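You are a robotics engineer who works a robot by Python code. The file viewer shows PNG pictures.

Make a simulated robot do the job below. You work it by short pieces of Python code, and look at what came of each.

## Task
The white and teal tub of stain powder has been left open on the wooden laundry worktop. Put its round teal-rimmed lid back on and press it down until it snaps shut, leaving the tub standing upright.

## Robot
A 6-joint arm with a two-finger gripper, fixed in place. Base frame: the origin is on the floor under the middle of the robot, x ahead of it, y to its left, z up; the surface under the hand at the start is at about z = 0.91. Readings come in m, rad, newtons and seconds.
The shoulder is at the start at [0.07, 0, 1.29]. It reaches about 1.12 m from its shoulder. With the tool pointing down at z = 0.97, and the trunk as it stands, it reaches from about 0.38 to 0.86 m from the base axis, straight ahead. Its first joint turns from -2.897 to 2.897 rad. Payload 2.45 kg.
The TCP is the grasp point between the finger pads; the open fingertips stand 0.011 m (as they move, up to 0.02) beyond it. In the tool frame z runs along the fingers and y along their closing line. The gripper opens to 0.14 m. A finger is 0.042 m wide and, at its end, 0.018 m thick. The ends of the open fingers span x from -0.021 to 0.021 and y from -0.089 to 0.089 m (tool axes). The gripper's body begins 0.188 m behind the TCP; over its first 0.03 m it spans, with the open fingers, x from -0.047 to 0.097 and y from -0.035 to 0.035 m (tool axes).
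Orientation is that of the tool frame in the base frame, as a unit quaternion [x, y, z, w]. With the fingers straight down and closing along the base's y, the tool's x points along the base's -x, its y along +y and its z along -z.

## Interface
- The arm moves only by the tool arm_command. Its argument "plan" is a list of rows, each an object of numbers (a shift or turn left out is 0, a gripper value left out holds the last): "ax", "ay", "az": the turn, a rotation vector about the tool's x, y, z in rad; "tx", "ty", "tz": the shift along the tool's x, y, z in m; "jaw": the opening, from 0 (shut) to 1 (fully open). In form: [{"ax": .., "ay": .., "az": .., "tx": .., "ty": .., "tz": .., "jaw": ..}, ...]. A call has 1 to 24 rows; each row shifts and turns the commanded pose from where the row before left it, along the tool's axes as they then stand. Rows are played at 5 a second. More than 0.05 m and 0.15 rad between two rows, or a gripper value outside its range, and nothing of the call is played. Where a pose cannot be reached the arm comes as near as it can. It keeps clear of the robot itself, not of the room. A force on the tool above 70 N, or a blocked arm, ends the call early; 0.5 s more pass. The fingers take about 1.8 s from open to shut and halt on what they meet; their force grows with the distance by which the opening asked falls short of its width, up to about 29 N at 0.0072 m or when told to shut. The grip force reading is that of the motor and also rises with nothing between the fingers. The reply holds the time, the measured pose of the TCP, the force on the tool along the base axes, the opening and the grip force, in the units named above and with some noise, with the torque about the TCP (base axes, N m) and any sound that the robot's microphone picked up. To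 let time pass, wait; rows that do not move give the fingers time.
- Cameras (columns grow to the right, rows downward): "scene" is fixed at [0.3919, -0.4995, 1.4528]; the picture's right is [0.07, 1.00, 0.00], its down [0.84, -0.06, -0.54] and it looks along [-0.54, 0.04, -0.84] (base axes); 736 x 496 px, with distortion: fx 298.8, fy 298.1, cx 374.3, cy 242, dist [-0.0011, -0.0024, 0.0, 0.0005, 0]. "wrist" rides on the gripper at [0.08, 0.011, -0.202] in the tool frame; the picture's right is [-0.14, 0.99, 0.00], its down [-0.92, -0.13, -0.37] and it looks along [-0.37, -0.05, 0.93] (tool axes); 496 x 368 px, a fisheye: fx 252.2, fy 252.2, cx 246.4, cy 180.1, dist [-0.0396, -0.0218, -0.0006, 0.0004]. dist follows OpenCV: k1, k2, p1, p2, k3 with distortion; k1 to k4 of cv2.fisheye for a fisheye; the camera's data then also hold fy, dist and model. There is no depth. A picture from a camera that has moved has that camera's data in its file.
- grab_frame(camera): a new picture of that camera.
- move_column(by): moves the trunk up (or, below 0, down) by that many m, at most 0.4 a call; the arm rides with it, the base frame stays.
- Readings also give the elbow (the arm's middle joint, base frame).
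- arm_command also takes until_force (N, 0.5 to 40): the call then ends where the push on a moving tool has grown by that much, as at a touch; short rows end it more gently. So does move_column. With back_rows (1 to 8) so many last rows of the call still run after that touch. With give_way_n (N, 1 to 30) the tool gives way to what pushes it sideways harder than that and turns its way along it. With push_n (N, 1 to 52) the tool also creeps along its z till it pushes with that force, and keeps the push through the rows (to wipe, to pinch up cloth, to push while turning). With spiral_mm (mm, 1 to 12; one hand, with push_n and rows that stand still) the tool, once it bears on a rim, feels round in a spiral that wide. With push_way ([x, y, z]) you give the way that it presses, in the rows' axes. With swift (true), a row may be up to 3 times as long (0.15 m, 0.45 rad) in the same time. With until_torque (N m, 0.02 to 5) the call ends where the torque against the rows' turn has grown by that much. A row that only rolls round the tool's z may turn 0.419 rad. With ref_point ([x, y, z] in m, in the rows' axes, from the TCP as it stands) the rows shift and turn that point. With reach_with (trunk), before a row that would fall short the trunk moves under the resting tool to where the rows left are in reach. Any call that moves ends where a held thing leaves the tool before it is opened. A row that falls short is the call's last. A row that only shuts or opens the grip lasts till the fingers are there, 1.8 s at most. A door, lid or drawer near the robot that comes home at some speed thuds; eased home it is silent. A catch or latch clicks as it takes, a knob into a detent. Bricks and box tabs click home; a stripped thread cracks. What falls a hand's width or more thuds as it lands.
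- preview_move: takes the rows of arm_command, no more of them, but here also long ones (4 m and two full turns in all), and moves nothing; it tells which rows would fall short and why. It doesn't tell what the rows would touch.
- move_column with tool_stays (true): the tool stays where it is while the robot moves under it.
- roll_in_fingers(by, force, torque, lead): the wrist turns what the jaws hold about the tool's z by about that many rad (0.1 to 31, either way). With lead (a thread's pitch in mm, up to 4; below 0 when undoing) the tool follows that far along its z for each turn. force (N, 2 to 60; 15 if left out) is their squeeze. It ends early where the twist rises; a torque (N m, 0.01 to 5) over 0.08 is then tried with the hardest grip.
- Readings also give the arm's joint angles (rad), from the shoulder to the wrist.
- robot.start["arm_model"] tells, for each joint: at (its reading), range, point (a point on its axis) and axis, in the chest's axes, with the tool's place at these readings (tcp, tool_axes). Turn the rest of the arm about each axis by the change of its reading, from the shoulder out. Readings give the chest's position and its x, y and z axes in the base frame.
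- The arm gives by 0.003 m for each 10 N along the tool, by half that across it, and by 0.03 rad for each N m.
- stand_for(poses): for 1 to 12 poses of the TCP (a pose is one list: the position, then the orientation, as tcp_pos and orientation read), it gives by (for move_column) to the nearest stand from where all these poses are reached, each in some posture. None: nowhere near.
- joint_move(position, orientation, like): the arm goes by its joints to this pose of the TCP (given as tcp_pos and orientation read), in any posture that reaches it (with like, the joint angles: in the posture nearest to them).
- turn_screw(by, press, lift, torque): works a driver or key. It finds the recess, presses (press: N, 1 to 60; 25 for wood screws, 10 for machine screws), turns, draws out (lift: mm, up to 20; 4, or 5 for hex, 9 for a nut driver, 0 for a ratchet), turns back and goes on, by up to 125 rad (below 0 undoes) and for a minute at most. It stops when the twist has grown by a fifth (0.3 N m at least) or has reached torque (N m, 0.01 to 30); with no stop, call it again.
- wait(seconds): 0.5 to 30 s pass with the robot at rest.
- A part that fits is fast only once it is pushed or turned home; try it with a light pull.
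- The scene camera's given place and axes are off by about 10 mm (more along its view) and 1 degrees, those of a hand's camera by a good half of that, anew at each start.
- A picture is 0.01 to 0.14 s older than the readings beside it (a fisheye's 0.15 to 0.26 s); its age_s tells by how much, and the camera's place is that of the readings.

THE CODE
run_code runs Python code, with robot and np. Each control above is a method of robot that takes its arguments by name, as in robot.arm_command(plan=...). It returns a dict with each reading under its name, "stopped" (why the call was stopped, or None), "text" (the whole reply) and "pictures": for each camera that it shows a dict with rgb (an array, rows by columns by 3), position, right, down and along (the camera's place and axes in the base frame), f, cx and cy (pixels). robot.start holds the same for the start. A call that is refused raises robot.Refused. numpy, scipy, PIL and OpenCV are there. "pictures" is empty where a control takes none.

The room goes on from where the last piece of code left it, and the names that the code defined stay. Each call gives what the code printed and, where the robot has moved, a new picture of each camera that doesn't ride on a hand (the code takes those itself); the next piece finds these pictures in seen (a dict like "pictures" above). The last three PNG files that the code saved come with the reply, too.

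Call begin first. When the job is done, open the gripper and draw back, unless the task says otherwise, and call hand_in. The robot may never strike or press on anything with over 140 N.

Request:
begin()

```text
The code runs in /workdir/runs/start0.
time_s: 0.0
tcp_pos: [0.2562, -0.3912, 1.1957]
orientation: [0.0, 1.0, 0.0, 0.001]
contact_force: [-0.1, 0.2, 0.1]
moment: [-0.02, 0.02, 0.0]
gripper_width: 0.14
gripper_force: 0.1
joint angles: [1.127, 0.126, 0.0, 2.039, 0.0, 0.977, -1.127]
elbow: [0.1104, -0.0817, 1.6984]
trunk travel left (down, up): [-0.1, 0.13]
chest position: [0.0414, 0.0011, 1.2895]
chest axes: [[1.0, 0.0004, 0.0], [-0.0004, 1.0, 0.0], [0.0, 0.0, 1.0]]
at 0 s; pictures: scene
```

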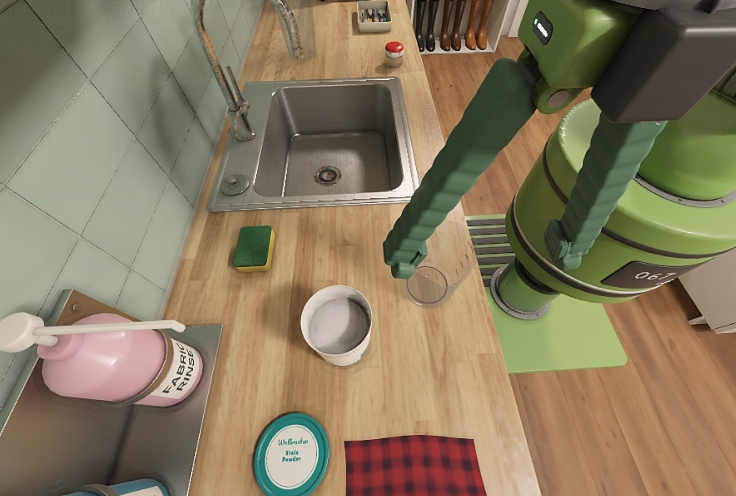

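```python
from PIL import Image
import cv2
print({k:v for k,v in robot.start.items() if k not in('pictures',)})
for k,p in robot.start['pictures'].items():
    print(k,{a:b for a,b in p.items() if a!='rgb'})
r=robot.grab_frame(camera='wrist')
print(r['text'])
p=r['pictures']['wrist']
print({a:b for a,b in p.items() if a!='rgb'})
Image.fromarray(p['rgb']).resize((992,736),Image.LANCZOS).save('w.png')
s=robot.start['pictures']['scene']
Image.fromarray(s['rgb']).crop((200,200,520,496)).resize((1280,1184),Image.LANCZOS).save('s.png')
```

```text
{'stopped': None, 'text': 'time_s: 0.0\ntcp_pos: [0.2562, -0.3912, 1.1957]\norientation: [0.0, 1.0, 0.0, 0.001]\ncontact_force: [-0.1, 0.2, 0.1]\nmoment: [-0.02, 0.02, 0.0]\ngripper_width: 0.14\ngripper_force: 0.1\njoint angles: [1.127, 0.126, 0.0, 2.039, 0.0, 0.977, -1.127]\nelbow: [0.1104, -0.0817, 1.6984]\ntrunk travel left (down, up): [-0.1, 0.13]\nchest position: [0.0414, 0.0011, 1.2895]\nchest axes: [[1.0, 0.0004, 0.0], [-0.0004, 1.0, 0.0], [0.0, 0.0, 1.0]]', 'time_s': 0.0, 'tcp_pos': [0.2562, -0.3912, 1.1957], 'orientation': [0.0, 1.0, 0.0, 0.001], 'contact_force': [-0.1, 0.2, 0.1], 'moment': [-0.02, 0.02, 0.0], 'gripper_width': 0.14, 'gripper_force': 0.1, 'joint angles': [1.127, 0.126, 0.0, 2.039, 0.0, 0.977, -1.127], 'elbow': [0.1104, -0.0817, 1.6984], 'trunk travel left (down, up)': [-0.1, 0.13], 'chest position': [0.0414, 0.0011, 1.2895], 'chest axes': [[1.0, 0.0004, 0.0], [-0.0004, 1.0, 0.0], [0.0, 0.0, 1.0]], 'arm_model': {'at': [1.12678, 0.12654, 0.0, 2.03837, 0.0, 0.97669, -1.12713], 'range': [[-2.86234, 2.86234], [-1.46608, 2.05949], [0.0, 0.0], [0.03491, 2.56563], [-2.86234, 2.86234], [-2.00713, 2.00713], [-3.00197, 3.00197]], 'point': [[0.03, 0.0, -0.175], [0.03, 0.0, 0.0], [0.0368, -0.0142, 0.1238], [0.0696, -0.0833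, 0.4076], [0.123, -0.1955, 0.372], [0.2159, -0.3909, 0.2259], [0.2159, -0.3909, 0.1559]], 'axis': [[0.0, 0.0, -1.0], [0.9031, 0.4295, 0.0], [0.0, 0.0, 0.0], [0.9031, 0.4295, 0.0], [0.3559, -0.7483, -0.5598], [0.903, 0.4296, -0.0001], [-0.0001, 0.0, -1.0]], 'slides': [False, False, False, False, False, False, False], 'tcp': [0.2159, -0.3909, -0.0941], 'tool_axes': [[-1.0, -0.0003, 0.0001], [-0.0003, 1.0, 0.0], [-0.0001, 0.0, -1.0]]}}
scene {'position': array([ 0.3919, -0.4995,  1.4528]), 'right': array([0.0676, 0.9977, 0.    ]), 'down': array([ 0.8403, -0.057 , -0.5391]), 'along': array([-0.5378,  0.0365, -0.8423]), 'f': 298.8, 'cx': 374.3, 'cy': 242.0, 'fy': 298.1, 'dist': array([-0.0011, -0.0024,  0.    ,  0.0005,  0.    ]), 'model': 'radial', 'age_s': 0.069}
wrist {'position': array([ 0.1761, -0.3805,  1.3976]), 'right': array([0.1375, 0.9905, 0.0011]), 'down': array([ 0.9208, -0.1282,  0.3684]), 'along': array([ 0.3651, -0.0496, -0.9297]), 'f': 252.2, 'cx': 246.4, 'cy': 180.1, 'fy': 252.2, 'dist': array([-0.0396, -0.0218, -0.0006,  0.0004]), 'model': 'fisheye', 'age_s': 0.207}
taken
{'position': array([ 0.1761, -0.3805,  1.3976]), 'right': array([0.1375, 0.9905, 0.0011]), 'down': array([ 0.9208, -0.1282,  0.3684]), 'along': array([ 0.3651, -0.0496, -0.9297]), 'f': 252.2, 'cx': 246.4, 'cy': 180.1, 'fy': 252.2, 'dist': array([-0.0396, -0.0218, -0.0006,  0.0004]), 'model': 'fisheye', 'age_s': 0.207}
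at 0 s; pictures: w.png, s.png
```

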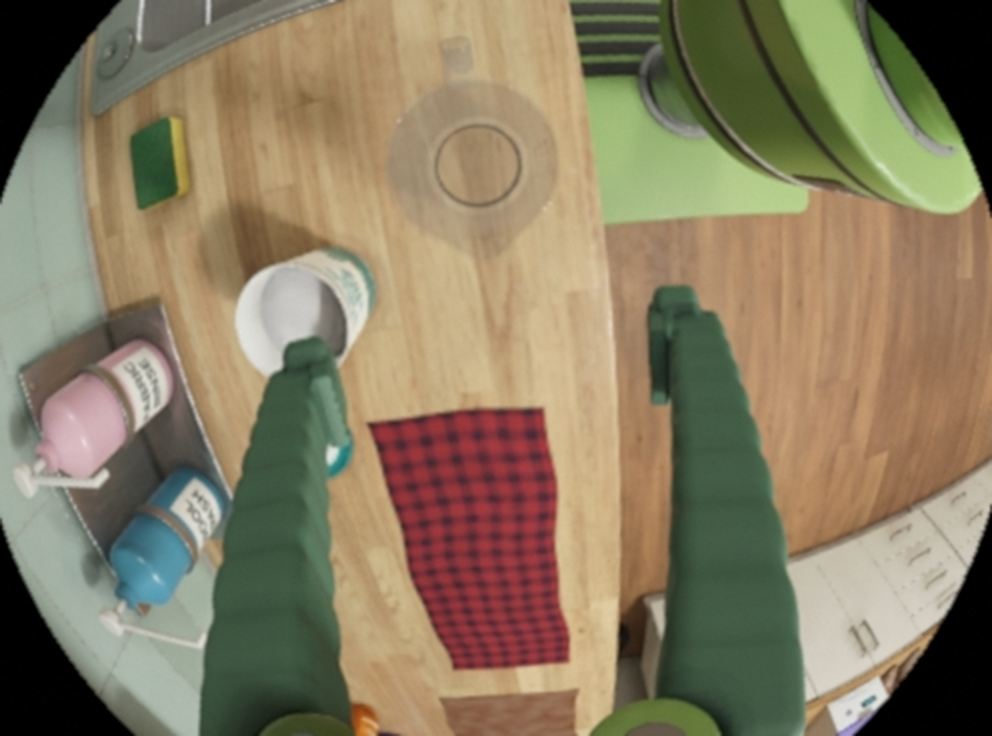

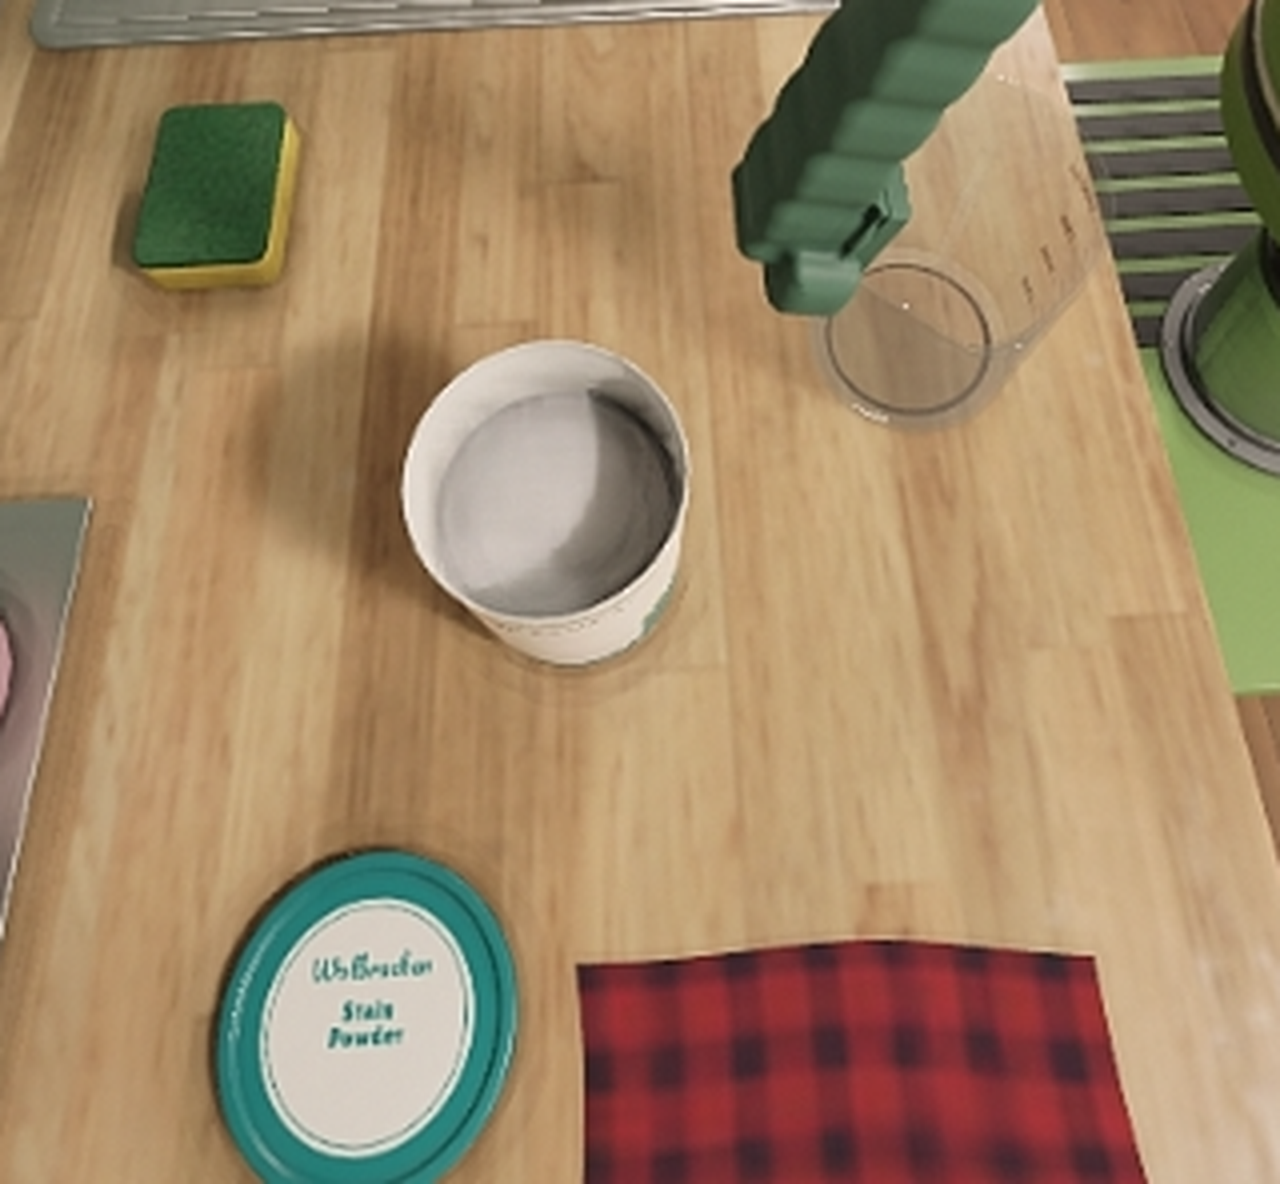

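```python
from scipy.spatial.transform import Rotation as Rot
from scipy.optimize import least_squares
def Kmat(p): return np.array([[p['f'],0,p['cx']],[0,p['fy'],p['cy']],[0,0,1.]])
def Rc(p): return np.array([p['right'],p['down'],p['along']]).T
def rays(p,uv):
    uv=np.array(uv,float).reshape(-1,1,2)
    if p['model']=='fisheye': n=cv2.fisheye.undistortPoints(uv,Kmat(p),np.array(p['dist'],float))
    else: n=cv2.undistortPoints(uv,Kmat(p),np.array(p['dist'],float))
    n=n.reshape(-1,2); d=np.c_[n,np.ones(len(n))]@Rc(p).T
    return d/np.linalg.norm(d,axis=1,keepdims=True)
def hit(p,uv,z):
    d=rays(p,uv); t=(z-p['position'][2])/d[:,2]
    return p['position']+d*t[:,None]
def proj(p,X):
    X=np.array(X,float).reshape(-1,3); c=(X-p['position'])@Rc(p)
    if p['model']=='fisheye':
        r=np.hypot(c[:,0],c[:,1]); th=np.arctan2(r,c[:,2]); k=p['dist']
        td=th*(1+k[0]*th**2+k[1]*th**4+k[2]*th**6+k[3]*th**8)
        return np.c_[p['f']*td*c[:,0]/r+p['cx'],p['fy']*td*c[:,1]/r+p['cy']]
    uv,_=cv2.projectPoints(c,np.zeros(3),np.zeros(3),Kmat(p),np.array(p['dist'],float))
    return uv.reshape(-1,2)
s0=robot.start['pictures']['scene']; w0=p
def S(x,y): return (200+x/4-0.375,200+y/4-0.375)
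lid=[S(380,850),S(518,990),S(215,1050),S(260,920),S(480,1120),S(240,1150),S(470,880)]
print(hit(s0,lid,0.92))
tub=[S(545,340),S(403,485),S(689,470),S(545,617)]
for z in (0.98,1.0,1.02,1.04):
    print(z,hit(s0,tub,z).round(4))
    print(hit(w0,[(237/2,320/2),(290/2,262/2),(347/2,315/2)],z).round(4))
print('base',hit(s0,[S(570,668)],0.91))
print('jug',hit(s0,[S(907,338)],0.915),hit(w0,[(478/2,165/2)],0.915))
print('cloth',hit(s0,[S(578,965),S(1095,957)],0.91),hit(w0,[(370/2,424/2),(543/2,408/2)],0.91))
```

```text
[[ 0.35679957 -0.62112728  0.92      ]
 [ 0.4054712  -0.56712714  0.92      ]
 [ 0.41625795 -0.67581773  0.92      ]
 [ 0.37706402 -0.6646844   0.92      ]
 [ 0.44253001 -0.57998796  0.92      ]
 [ 0.44537576 -0.66301854  0.92      ]
 [ 0.36920961 -0.5859276   0.92      ]]
0.98 [[ 0.1727 -0.5509  0.98  ]
 [ 0.2325 -0.6078  0.98  ]
 [ 0.2341 -0.4927  0.98  ]
 [ 0.2873 -0.5508  0.98  ]]
[[ 0.2652 -0.6399  0.98  ]
 [ 0.2221 -0.5686  0.98  ]
 [ 0.2794 -0.5253  0.98  ]]
1.0 [[ 0.1819 -0.5487  1.    ]
 [ 0.2392 -0.6032  1.    ]
 [ 0.2407 -0.493   1.    ]
 [ 0.2918 -0.5486  1.    ]]
[[ 0.261  -0.6274  1.    ]
 [ 0.2199 -0.5596  1.    ]
 [ 0.2744 -0.5183  1.    ]]
1.02 [[ 0.1912 -0.5466  1.02  ]
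 [ 0.246  -0.5986  1.02  ]
 [ 0.2474 -0.4933  1.02  ]
 [ 0.2962 -0.5464  1.02  ]]
[[ 0.2567 -0.615   1.02  ]
 [ 0.2177 -0.5506  1.02  ]
 [ 0.2695 -0.5114  1.02  ]]
1.04 [[ 0.2005 -0.5444  1.04  ]
 [ 0.2527 -0.594   1.04  ]
 [ 0.2541 -0.4936  1.04  ]
 [ 0.3006 -0.5443  1.04  ]]
[[ 0.2524 -0.6026  1.04  ]
 [ 0.2155 -0.5416  1.04  ]
 [ 0.2645 -0.5045  1.04  ]]
base [[ 0.29345823 -0.54774644  0.91      ]]
jug [[ 0.15341595 -0.38105689  0.915     ]] [[ 0.16837156 -0.39290809  0.915     ]]
cloth [[ 0.39937989 -0.54584711  0.91      ]
 [ 0.41007142 -0.3502093   0.91      ]] [[ 0.42515968 -0.55435741  0.91      ]
 [ 0.43055697 -0.36008698  0.91      ]]
at 0 s; pictures: none, as the robot has not moved
```

```python
def tri(obs):
    A=np.zeros((3,3));b=np.zeros(3)
    for p,uv in obs:
        d=rays(p,[uv])[0];M=np.eye(3)-np.outer(d,d);A+=M;b+=M@p['position']
    X=np.linalg.solve(A,b)
    return X.round(4),[np.round(proj(p,X)[0]-uv,1) for p,uv in obs]
print('nozzle',tri([(s0,(183,327)),(w0,(104/2,478/2))]))
print('pumphead',tri([(s0,(18,330)),(w0,(27/2,480/2))]))
print('caddy corner',tri([(s0,(222,324)),(w0,(162/2,303/2))]))
print('caddy corner back',tri([(s0,(66,290)),(w0,(22/2,368/2))]))
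print('cloth',tri([(s0,S(578,965)),(w0,(370/2,424/2))]),tri([(s0,S(1095,957)),(w0,(543/2,408/2))]))
print('sponge',tri([(s0,S(135,262)),(w0,(140/2,209/2))]))
last=robot.wait(seconds=0.5)
def pose(r=None):
    r=r or last
    return np.array(r['tcp_pos']),Rot.from_quat(r['orientation'])
cmdP,cmdR=pose()
cmdR=Rot.from_quat([0,1,0,0])
def mkrows(P0,R0,P1,R1,step=0.03,astep=0.1,jaw=None):
    dP=np.array(P1)-P0; rv=(R0.inv()*R1).as_rotvec()
    n=int(max(1,np.ceil(np.linalg.norm(dP)/step-1e-9),np.ceil(np.linalg.norm(rv)/astep-1e-9)))
    rows=[];R=R0
    for i in range(n):
        t=R.inv().apply(dP/n); a=rv/n
        row=dict(tx=float(t[0]),ty=float(t[1]),tz=float(t[2]),ax=float(a[0]),ay=float(a[1]),az=float(a[2]))
        if jaw is not None: row['jaw']=jaw
        rows.append(row); R=R*Rot.from_rotvec(a)
    return rows
def Rdown(yaw): return Rot.from_euler('z',yaw)*Rot.from_quat([0,1,0,0])
def show(r):
    print({k:r[k] for k in ('time_s','tcp_pos','orientation','contact_force','moment','gripper_width','gripper_force','stopped') if k in r})
print(last['text'])
for yaw in (0,-np.pi/2,np.pi/2,-np.pi/4):
    rows=mkrows(cmdP,cmdR,[0.41,-0.62,0.93],Rdown(yaw),step=0.1,astep=0.4)
    print(yaw,robot.preview_move(plan=rows)['text'])
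```

```text
nozzle (array([ 0.3033, -0.66  ,  1.1975]), [array([-1.5, -1.2]), array([1. , 0.2])])
pumphead (array([ 0.3027, -0.7863,  1.2079]), [array([1.5, 1. ]), array([-0.5, -0. ])])
caddy corner (array([ 0.2301, -0.7314,  0.9806]), [array([0.5, 0.4]), array([-0.4, -0.1])])
caddy corner back (array([ 0.2277, -0.8514,  1.1248]), [array([2.3, 1.7]), array([-1. , -0.1])])
cloth (array([ 0.3999, -0.5397,  0.9574]), [array([1.6, 0.9]), array([-1.1, -0.3])]) (array([ 0.4086, -0.3618,  0.952 ]), [array([-0., -0.]), array([0., 0.])])
sponge (array([ 0.1276, -0.7292,  0.9878]), [array([0.6, 0.5]), array([-0.5, -0.1])])
time_s: 0.5
tcp_pos: [0.2561, -0.3913, 1.1956]
orientation: [0.0, 1.0, 0.0, 0.001]
contact_force: [1.1, 0.3, 0.0]
mean force: [-0.17, 0.18, 0.0]
moment: [-0.01, 0.04, 0.03]
gripper_width: 0.14
gripper_force: 0.0
joint angles: [1.127, 0.127, 0.0, 2.039, 0.0, 0.977, -1.127]
elbow: [0.1104, -0.0817, 1.6984]
trunk travel left (down, up): [-0.1, 0.13]
chest position: [0.0414, 0.0011, 1.2895]
chest axes: [[1.0, 0.0, 0.0], [0.0, 1.0, 0.0], [0.0, 0.0, 1.0]]
0 every row is in reach
-1.5707963267948966 every row is in reach
1.5707963267948966 every row is in reach
-0.7853981633974483 every row is in reach
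at 1 s; pictures: scene
```

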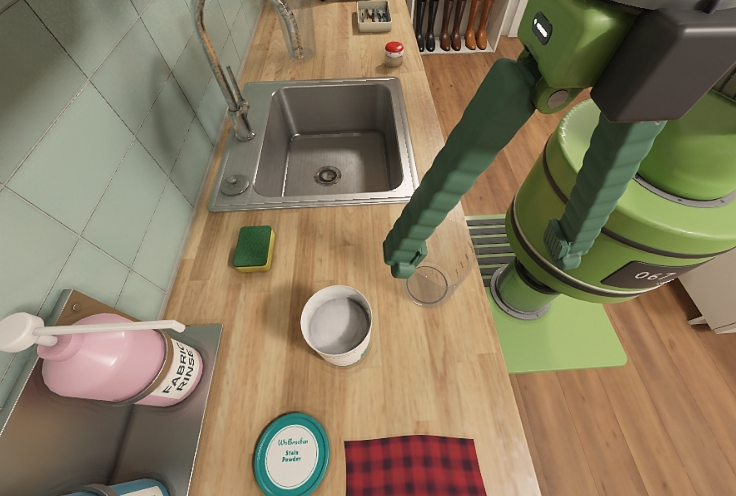

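```python
views=[]
def go(P,R=None,step=0.03,astep=0.1,jaw=None,**kw):
    global cmdP,cmdR,last
    R=cmdR if R is None else R
    rows=mkrows(cmdP,cmdR,np.array(P,float),R,step,astep,jaw)
    while rows:
        last=robot.arm_command(plan=rows[:24],**kw); rows=rows[24:]
        if last['stopped']:
            print('STOPPED',last['text']); cmdP,cmdR=pose(); return last
    cmdP=np.array(P,float);cmdR=R
    return last
def snap(name=None,w=0.6,scale=2):
    global last
    if w: last=robot.wait(seconds=w)
    p=robot.grab_frame(camera='wrist')['pictures']['wrist']
    p['tcp']=np.array(last['tcp_pos']);p['q']=np.array(last['orientation'])
    p['scene']=robot.grab_frame(camera='scene')['pictures']['scene']
    views.append(p)
    if name: Image.fromarray(p['rgb']).resize((496*scale,368*scale),Image.LANCZOS).save(name)
    return p
snap()
go([0.30,-0.45,1.22],Rdown(-np.pi/2));show(last)
snap('a.png')
go([0.42,-0.45,1.22]);show(last)
snap('b.png')
print(last['text'])
```

```text
{'time_s': 4.8, 'tcp_pos': [0.2986, -0.4485, 1.2201], 'orientation': [0.707, 0.707, 0.001, 0.003], 'contact_force': [-0.6, 0.2, 0.1], 'moment': [-0.02, -0.06, 0.01], 'gripper_width': 0.14, 'gripper_force': 0.0, 'stopped': None}
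{'time_s': 6.6, 'tcp_pos': [0.4215, -0.4494, 1.2199], 'orientation': [0.706, 0.709, -0.002, -0.002], 'contact_force': [0.0, 0.3, -0.1], 'moment': [-0.02, -0.01, 0.0], 'gripper_width': 0.14, 'gripper_force': 0.0, 'stopped': None}
time_s: 7.2
tcp_pos: [0.4215, -0.4498, 1.2197]
orientation: [0.706, 0.708, 0.0, 0.0]
contact_force: [0.6, 0.2, -0.2]
mean force: [0.03, 0.12, -0.03]
moment: [0.02, 0.0, 0.0]
gripper_width: 0.14
gripper_force: 0.1
joint angles: [0.906, 0.408, 0.0, 1.569, 0.0, 1.162, 0.661]
elbow: [0.1938, -0.1609, 1.657]
trunk travel left (down, up): [-0.1, 0.13]
chest position: [0.0416, 0.001, 1.2895]
chest axes: [[1.0, 0.0, -0.0001], [0.0, 1.0, 0.0], [0.0001, 0.0, 1.0]]
at 7 s; pictures: scene, a.png, b.png
```

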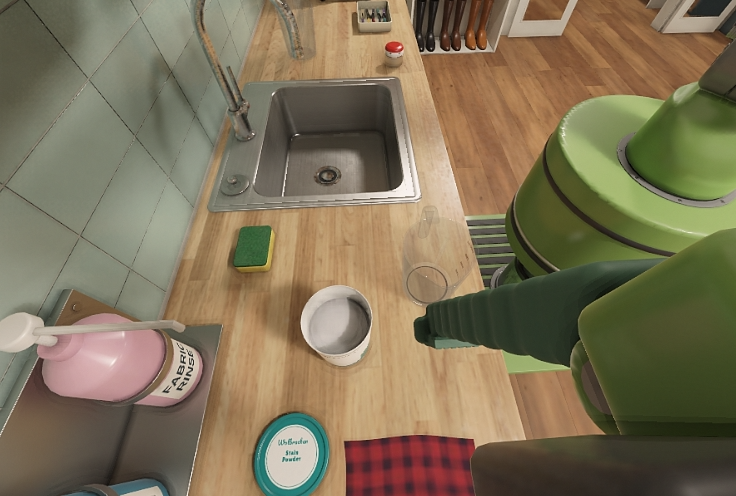

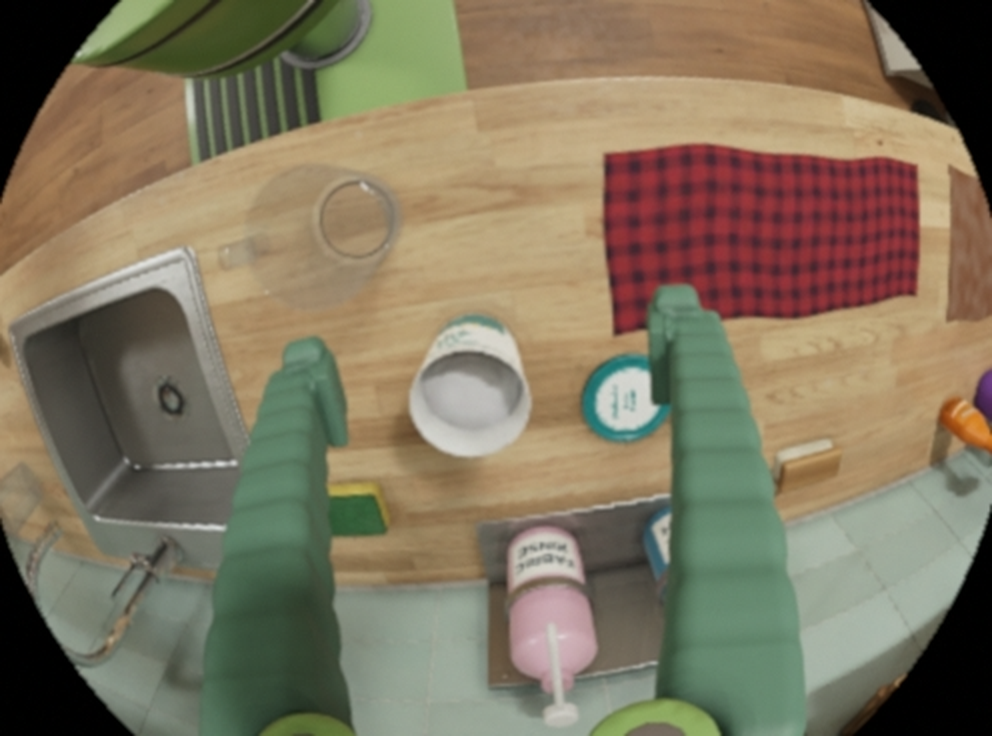

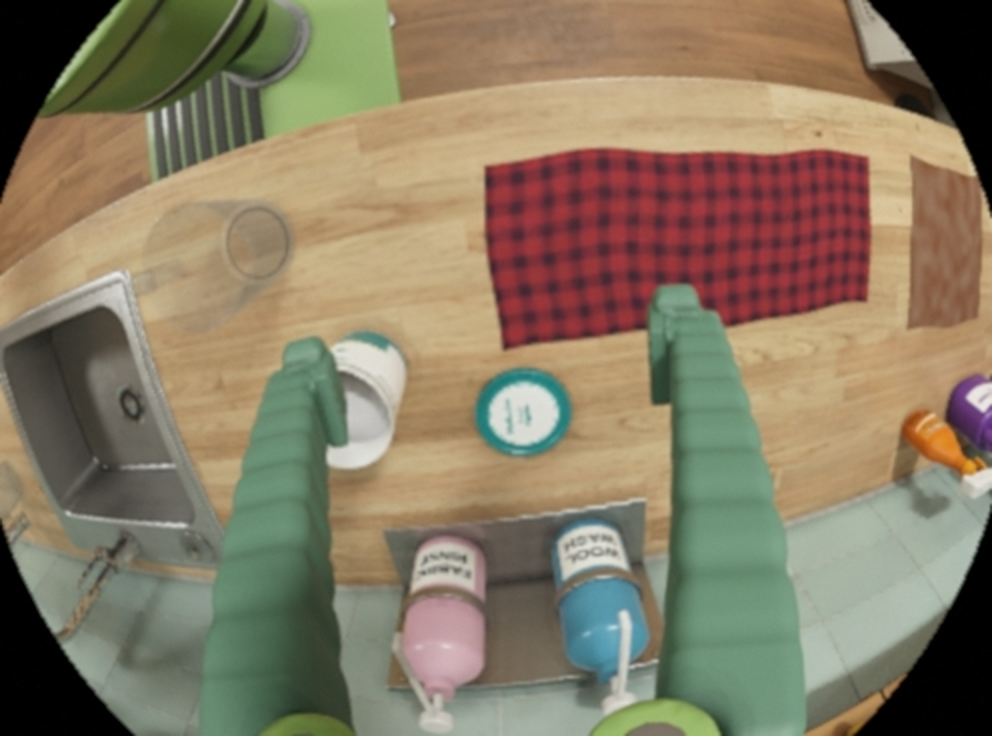

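```python
a,b=views[1],views[2]
H=lambda x,y:(x/2-.25,y/2-.25)
print('pink nozzle',tri([(a,H(551,626)),(b,H(397,637)),(w0,H(104,478))]))
print('pink head',tri([(a,H(561,714)),(b,H(436,720)),(w0,H(27,480))]))
print('cloth',tri([(a,H(614,334)),(b,H(503,349)),(w0,H(370,424))]),tri([(a,H(604,154)),(b,H(485,167)),(w0,H(543,408))]))
print('blue nozzle',hit(b,[H(624,613)],1.175))
print('lid',hit(b,[H(523,412)],0.92),hit(a,[H(628,398)],0.92))
go([0.52,-0.48,1.20]);snap('a.png')
go([0.40,-0.52,1.12]);snap('b.png')
go([0.26,-0.50,1.16]);snap('c.png')
show(last)
```

```text
pink nozzle (array([ 0.3129, -0.6858,  1.1808]), [array([0.5, 0.9]), array([-0.3, -0.8]), array([ 0. , -0.2])])
pink head (array([ 0.3143, -0.8257,  1.1911]), [array([ 0.3, -0.5]), array([-0.2, -0.6]), array([-0.8,  0.3])])
cloth (array([ 0.4175, -0.5524,  0.9225]), [array([0.9, 0. ]), array([-0.7, -1. ]), array([-0.9, -0.1])]) (array([ 0.4248, -0.3627,  0.918 ]), [array([0.9, 0. ]), array([-0.7, -0.9]), array([-0.9, -0.3])])
blue nozzle [[ 0.49232425 -0.69083086  1.175     ]]
lid [[ 0.43115624 -0.63351332  0.92      ]] [[ 0.42922391 -0.63173104  0.92      ]]
{'time_s': 13.2, 'tcp_pos': [0.2601, -0.4962, 1.1599], 'orientation': [0.706, 0.709, -0.001, 0.0], 'contact_force': [0.4, 0.5, 0.2], 'moment': [-0.05, 0.01, -0.01], 'gripper_width': 0.14, 'gripper_force': 0.2, 'stopped': None}
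at 13 s; pictures: scene, a.png, b.png, c.png
```

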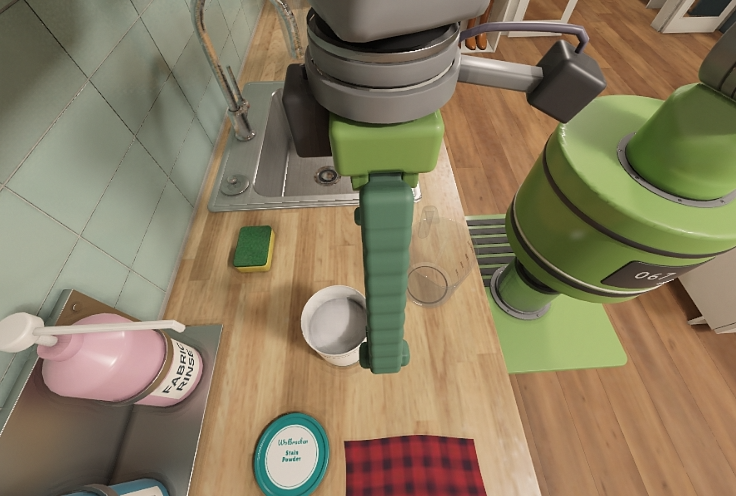

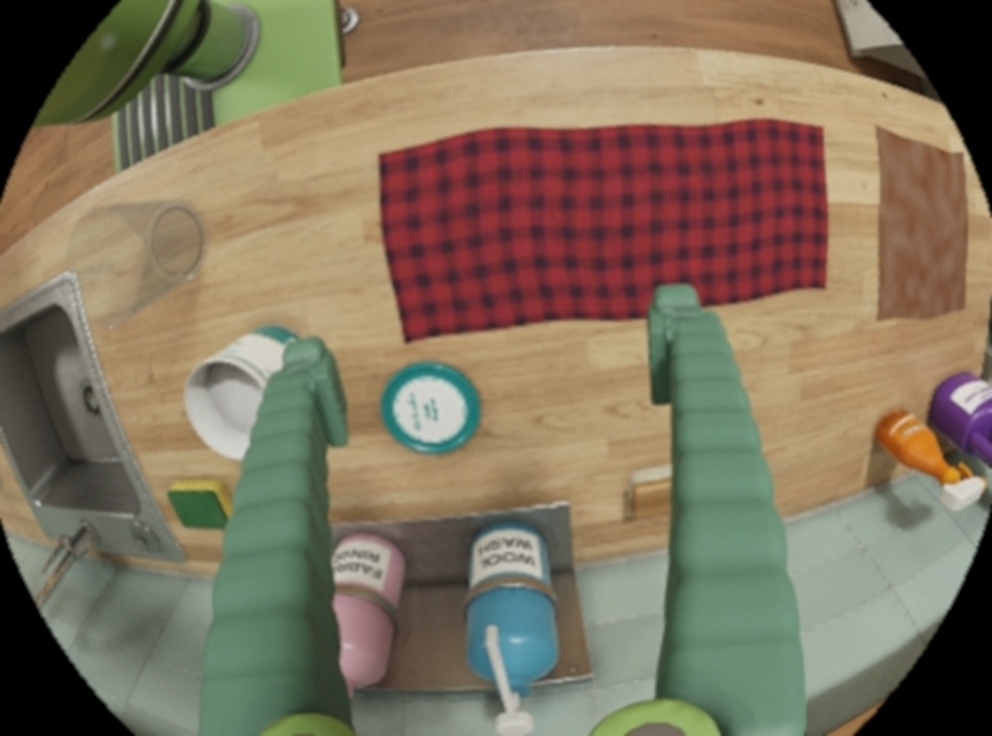

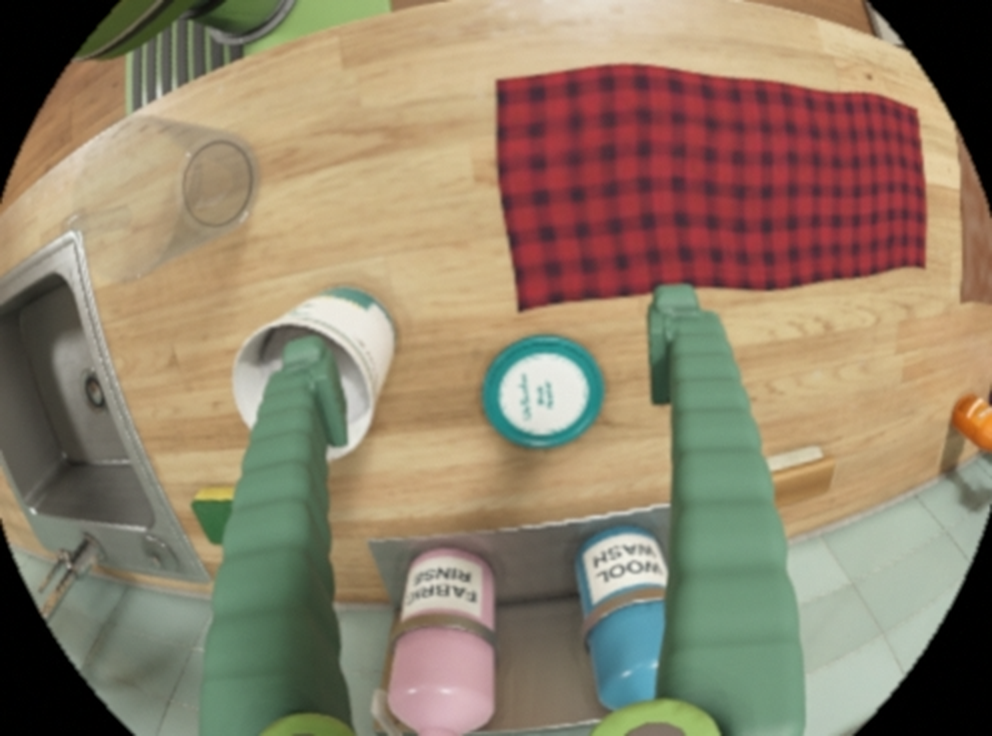

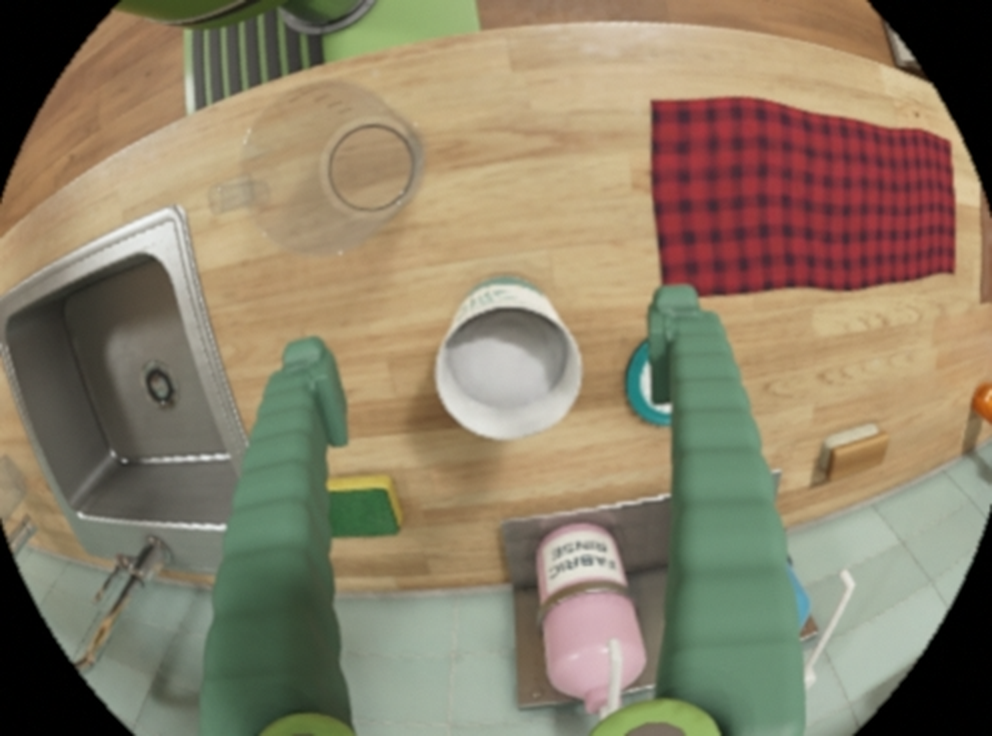

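```python
def go(P,R=None,step=0.03,astep=0.1,jaw=None,**kw):
    # from the measured pose
    global cmdP,cmdR,last
    R=cmdR if R is None else R
    P0,R0=pose()
    rows=mkrows(P0,R0,np.array(P,float),R,step,astep,jaw)
    while rows:
        last=robot.arm_command(plan=rows[:24],**kw); rows=rows[24:]
        if last['stopped']:
            print('STOPPED',last['text']); cmdP,cmdR=pose(); return last
    cmdP=np.array(P,float);cmdR=R
    return last
print('blue nozzle',tri([(views[2],H(624,613)),(views[3],H(492,629)),(views[5],H(846,572))]))
go([0.26,-0.55,1.12]);snap('a.png');show(last)
go([0.27,-0.54,1.14],Rdown(-np.pi/4));snap();show(last)
go([0.29,-0.53,1.14],Rdown(0));snap('b.png');show(last)
go([0.28,-0.53,1.14],Rdown(-np.pi/2));snap();show(last)
go([0.27,-0.53,1.14],Rdown(-np.pi*0.75));snap();show(last)
go([0.27,-0.53,1.14],Rdown(-np.pi));snap('c.png');show(last)
print(last['joint angles'])
```

```text
blue nozzle (array([ 0.4921, -0.6869,  1.1776]), [array([ 0.2, -0.2]), array([-0.2, -0.6]), array([-0. ,  0.8])])
{'time_s': 14.8, 'tcp_pos': [0.2592, -0.5531, 1.1204], 'orientation': [0.709, 0.705, 0.001, 0.0], 'contact_force': [-0.9, -0.5, 0.0], 'moment': [0.0, 0.0, 0.02], 'gripper_width': 0.14, 'gripper_force': 0.0, 'stopped': None}
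{'time_s': 17.4, 'tcp_pos': [0.2705, -0.5397, 1.1388], 'orientation': [0.382, 0.924, -0.001, 0.001], 'contact_force': [-0.3, 0.7, 0.5], 'moment': [-0.03, 0.01, -0.02], 'gripper_width': 0.14, 'gripper_force': 0.1, 'stopped': None}
{'time_s': 20.1, 'tcp_pos': [0.2899, -0.5305, 1.1413], 'orientation': [0.001, 1.0, 0.001, 0.0], 'contact_force': [-0.9, 0.5, 0.5], 'moment': [-0.02, 0.0, -0.02], 'gripper_width': 0.14, 'gripper_force': 0.1, 'stopped': None}
{'time_s': 24.2, 'tcp_pos': [0.2803, -0.5284, 1.1392], 'orientation': [0.706, 0.708, -0.001, -0.001], 'contact_force': [0.3, -0.3, 0.0], 'moment': [0.01, 0.01, 0.02], 'gripper_width': 0.14, 'gripper_force': 0.0, 'stopped': None}
{'time_s': 26.8, 'tcp_pos': [0.2711, -0.5299, 1.14], 'orientation': [0.924, 0.383, 0.003, 0.0], 'contact_force': [-0.1, -0.4, 0.5], 'moment': [0.01, -0.01, 0.0], 'gripper_width': 0.14, 'gripper_force': 0.1, 'stopped': None}
{'time_s': 29.4, 'tcp_pos': [0.2675, -0.5304, 1.1387], 'orientation': [1.0, 0.001, -0.002, 0.001], 'contact_force': [-0.1, -0.7, 0.3], 'moment': [0.02, 0.02, -0.01], 'gripper_width': 0.14, 'gripper_force': 0.0, 'stopped': None}
[1.211, 0.476, 0.0, 1.689, -0.005, 0.974, 1.932]
at 29 s; pictures: scene, a.png, b.png, c.png
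```

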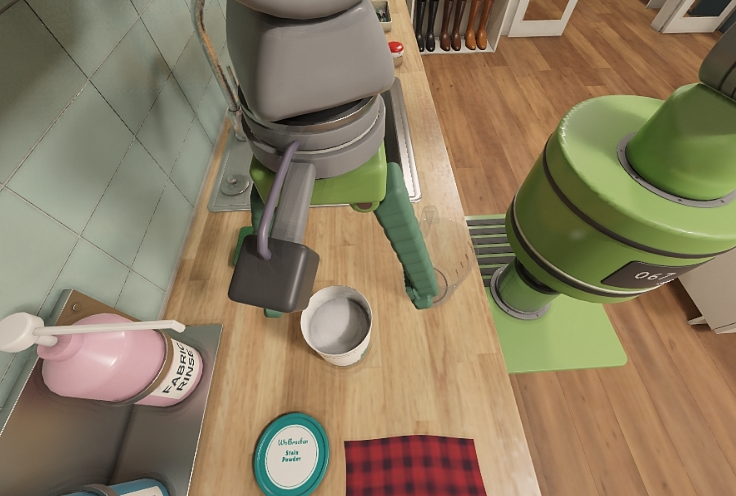

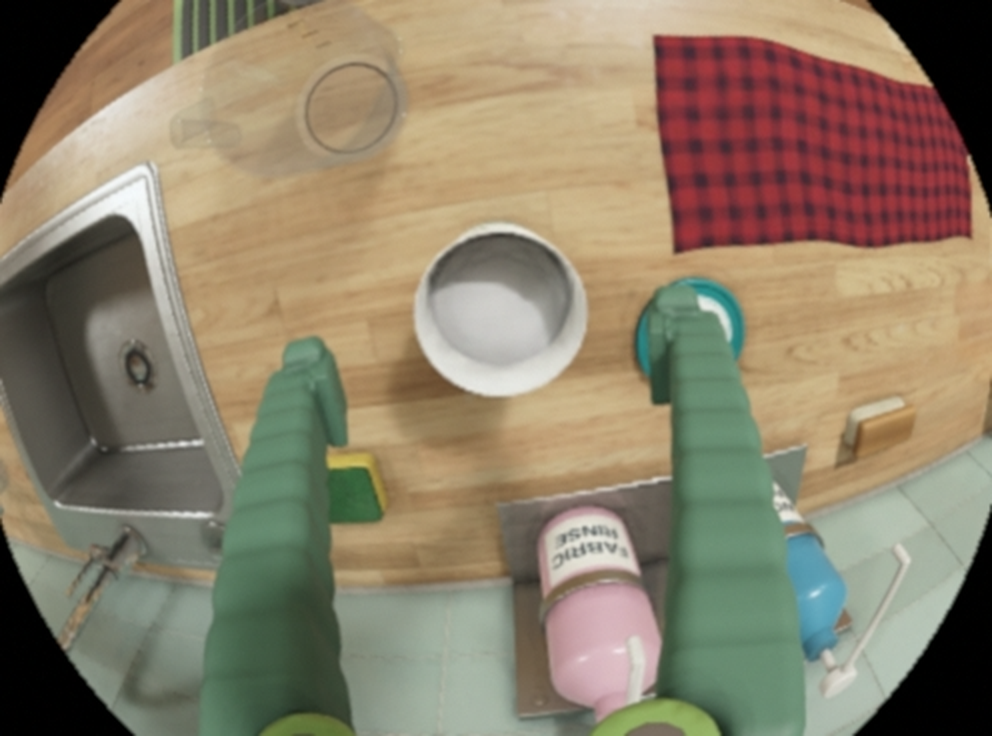

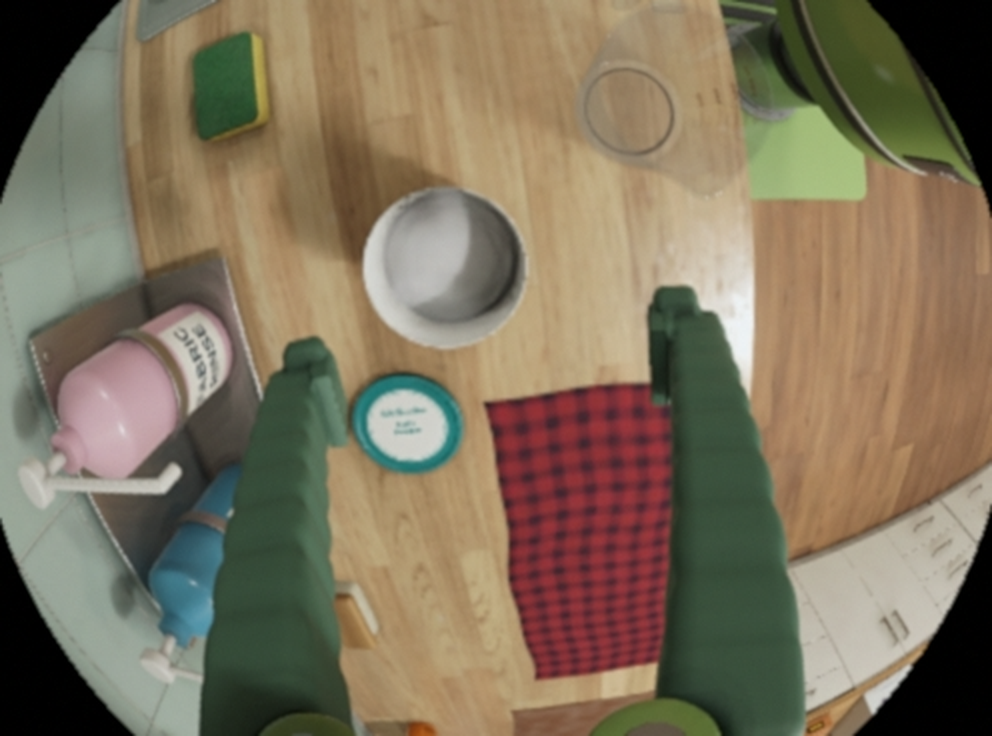

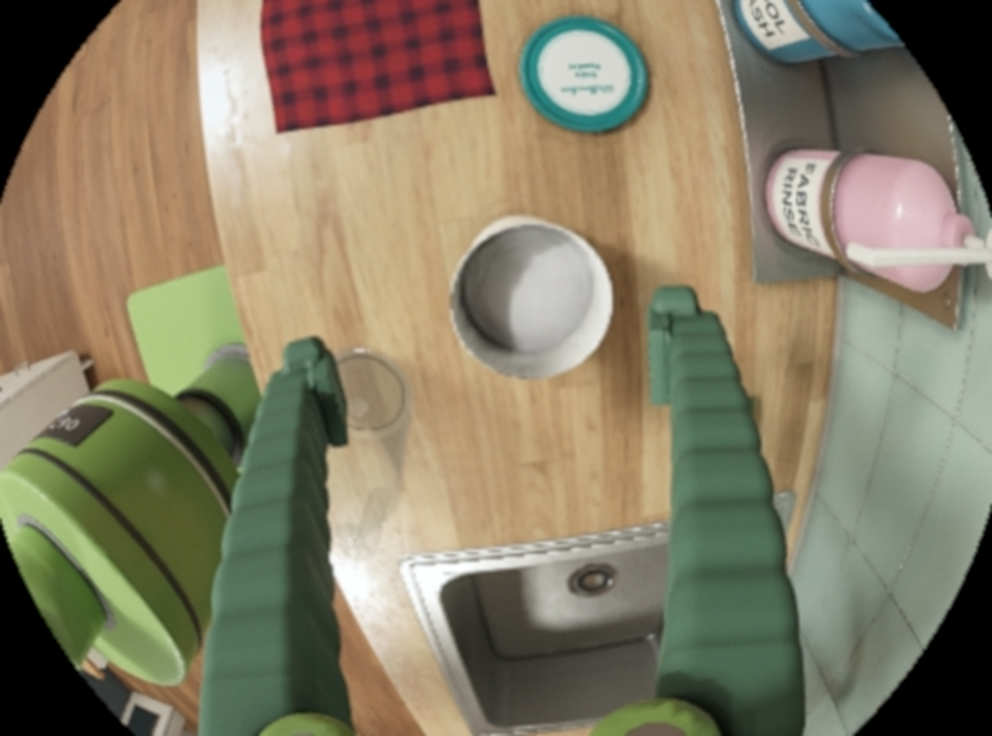

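```python
go([0.30,-0.50,1.16],Rdown(-np.pi/2))
X0,X1,Y0,Y1=-0.0,0.75,-0.80,-0.28
res=0.001
gx,gy=np.meshgrid(np.arange(X0,X1,res),np.arange(Y1,Y0,-res))
def rect(p,z):
    uv=proj(p,np.c_[gx.ravel(),gy.ravel(),np.full(gx.size,z)]).astype(np.float32)
    mx=uv[:,0].reshape(gx.shape);my=uv[:,1].reshape(gx.shape)
    return cv2.remap(p['rgb'],mx,my,cv2.INTER_CUBIC),mx,my
ims=[rect(v,0.912)[0] for v in views]
sc=views[2]['scene']
ims2=[rect(sc,0.912)[0]]+[ims[i] for i in (1,3,6,8,11)]
Image.fromarray(np.vstack([np.hstack(ims2[i:i+2]) for i in (0,2,4)])).save('a.png')
for v in views:
    R=Rot.from_quat(v['q']);print(R.inv().apply(v['position']-v['tcp']).round(4),R.inv().apply(v['along']).round(4),R.inv().apply(v['right']).round(4))
```

```text
[ 0.0798  0.0108 -0.2021] [-0.3631 -0.0498  0.9304] [-1.379e-01  9.904e-01 -8.000e-04]
[ 0.0795  0.0134 -0.2015] [-0.3638 -0.0518  0.9301] [-1.413e-01  9.899e-01 -1.000e-04]
[ 0.0802  0.0115 -0.2024] [-0.3663 -0.0497  0.9292] [-0.1376  0.9904 -0.0013]
[ 0.0787  0.0101 -0.2014] [-0.3655 -0.0496  0.9295] [-0.1374  0.9906 -0.0011]
[ 0.0797  0.0125 -0.2017] [-0.3662 -0.052   0.9291] [-1.386e-01  9.903e-01  7.000e-04]
[ 0.0796  0.0122 -0.2026] [-0.365  -0.0489  0.9298] [-0.1382  0.9904 -0.002 ]
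[ 0.0798  0.0114 -0.2022] [-0.365  -0.0527  0.9295] [-0.1358  0.9907  0.0027]
[ 0.0799  0.0111 -0.2019] [-0.366  -0.0509  0.9292] [-1.371e-01  9.906e-01  3.000e-04]
[ 0.0797  0.0102 -0.2005] [-0.3648 -0.0494  0.9298] [-1.359e-01  9.908e-01 -6.000e-04]
[ 0.0791  0.0105 -0.2016] [-0.3655 -0.049   0.9295] [-0.1382  0.9904 -0.0021]
[ 0.078   0.0115 -0.2015] [-0.3644 -0.0472  0.9301] [-0.1347  0.991  -0.0025]
[ 0.0812  0.0121 -0.2025] [-0.3621 -0.0499  0.9308] [-1.373e-01  9.905e-01 -3.000e-04]
at 33 s; pictures: scene, a.png
```

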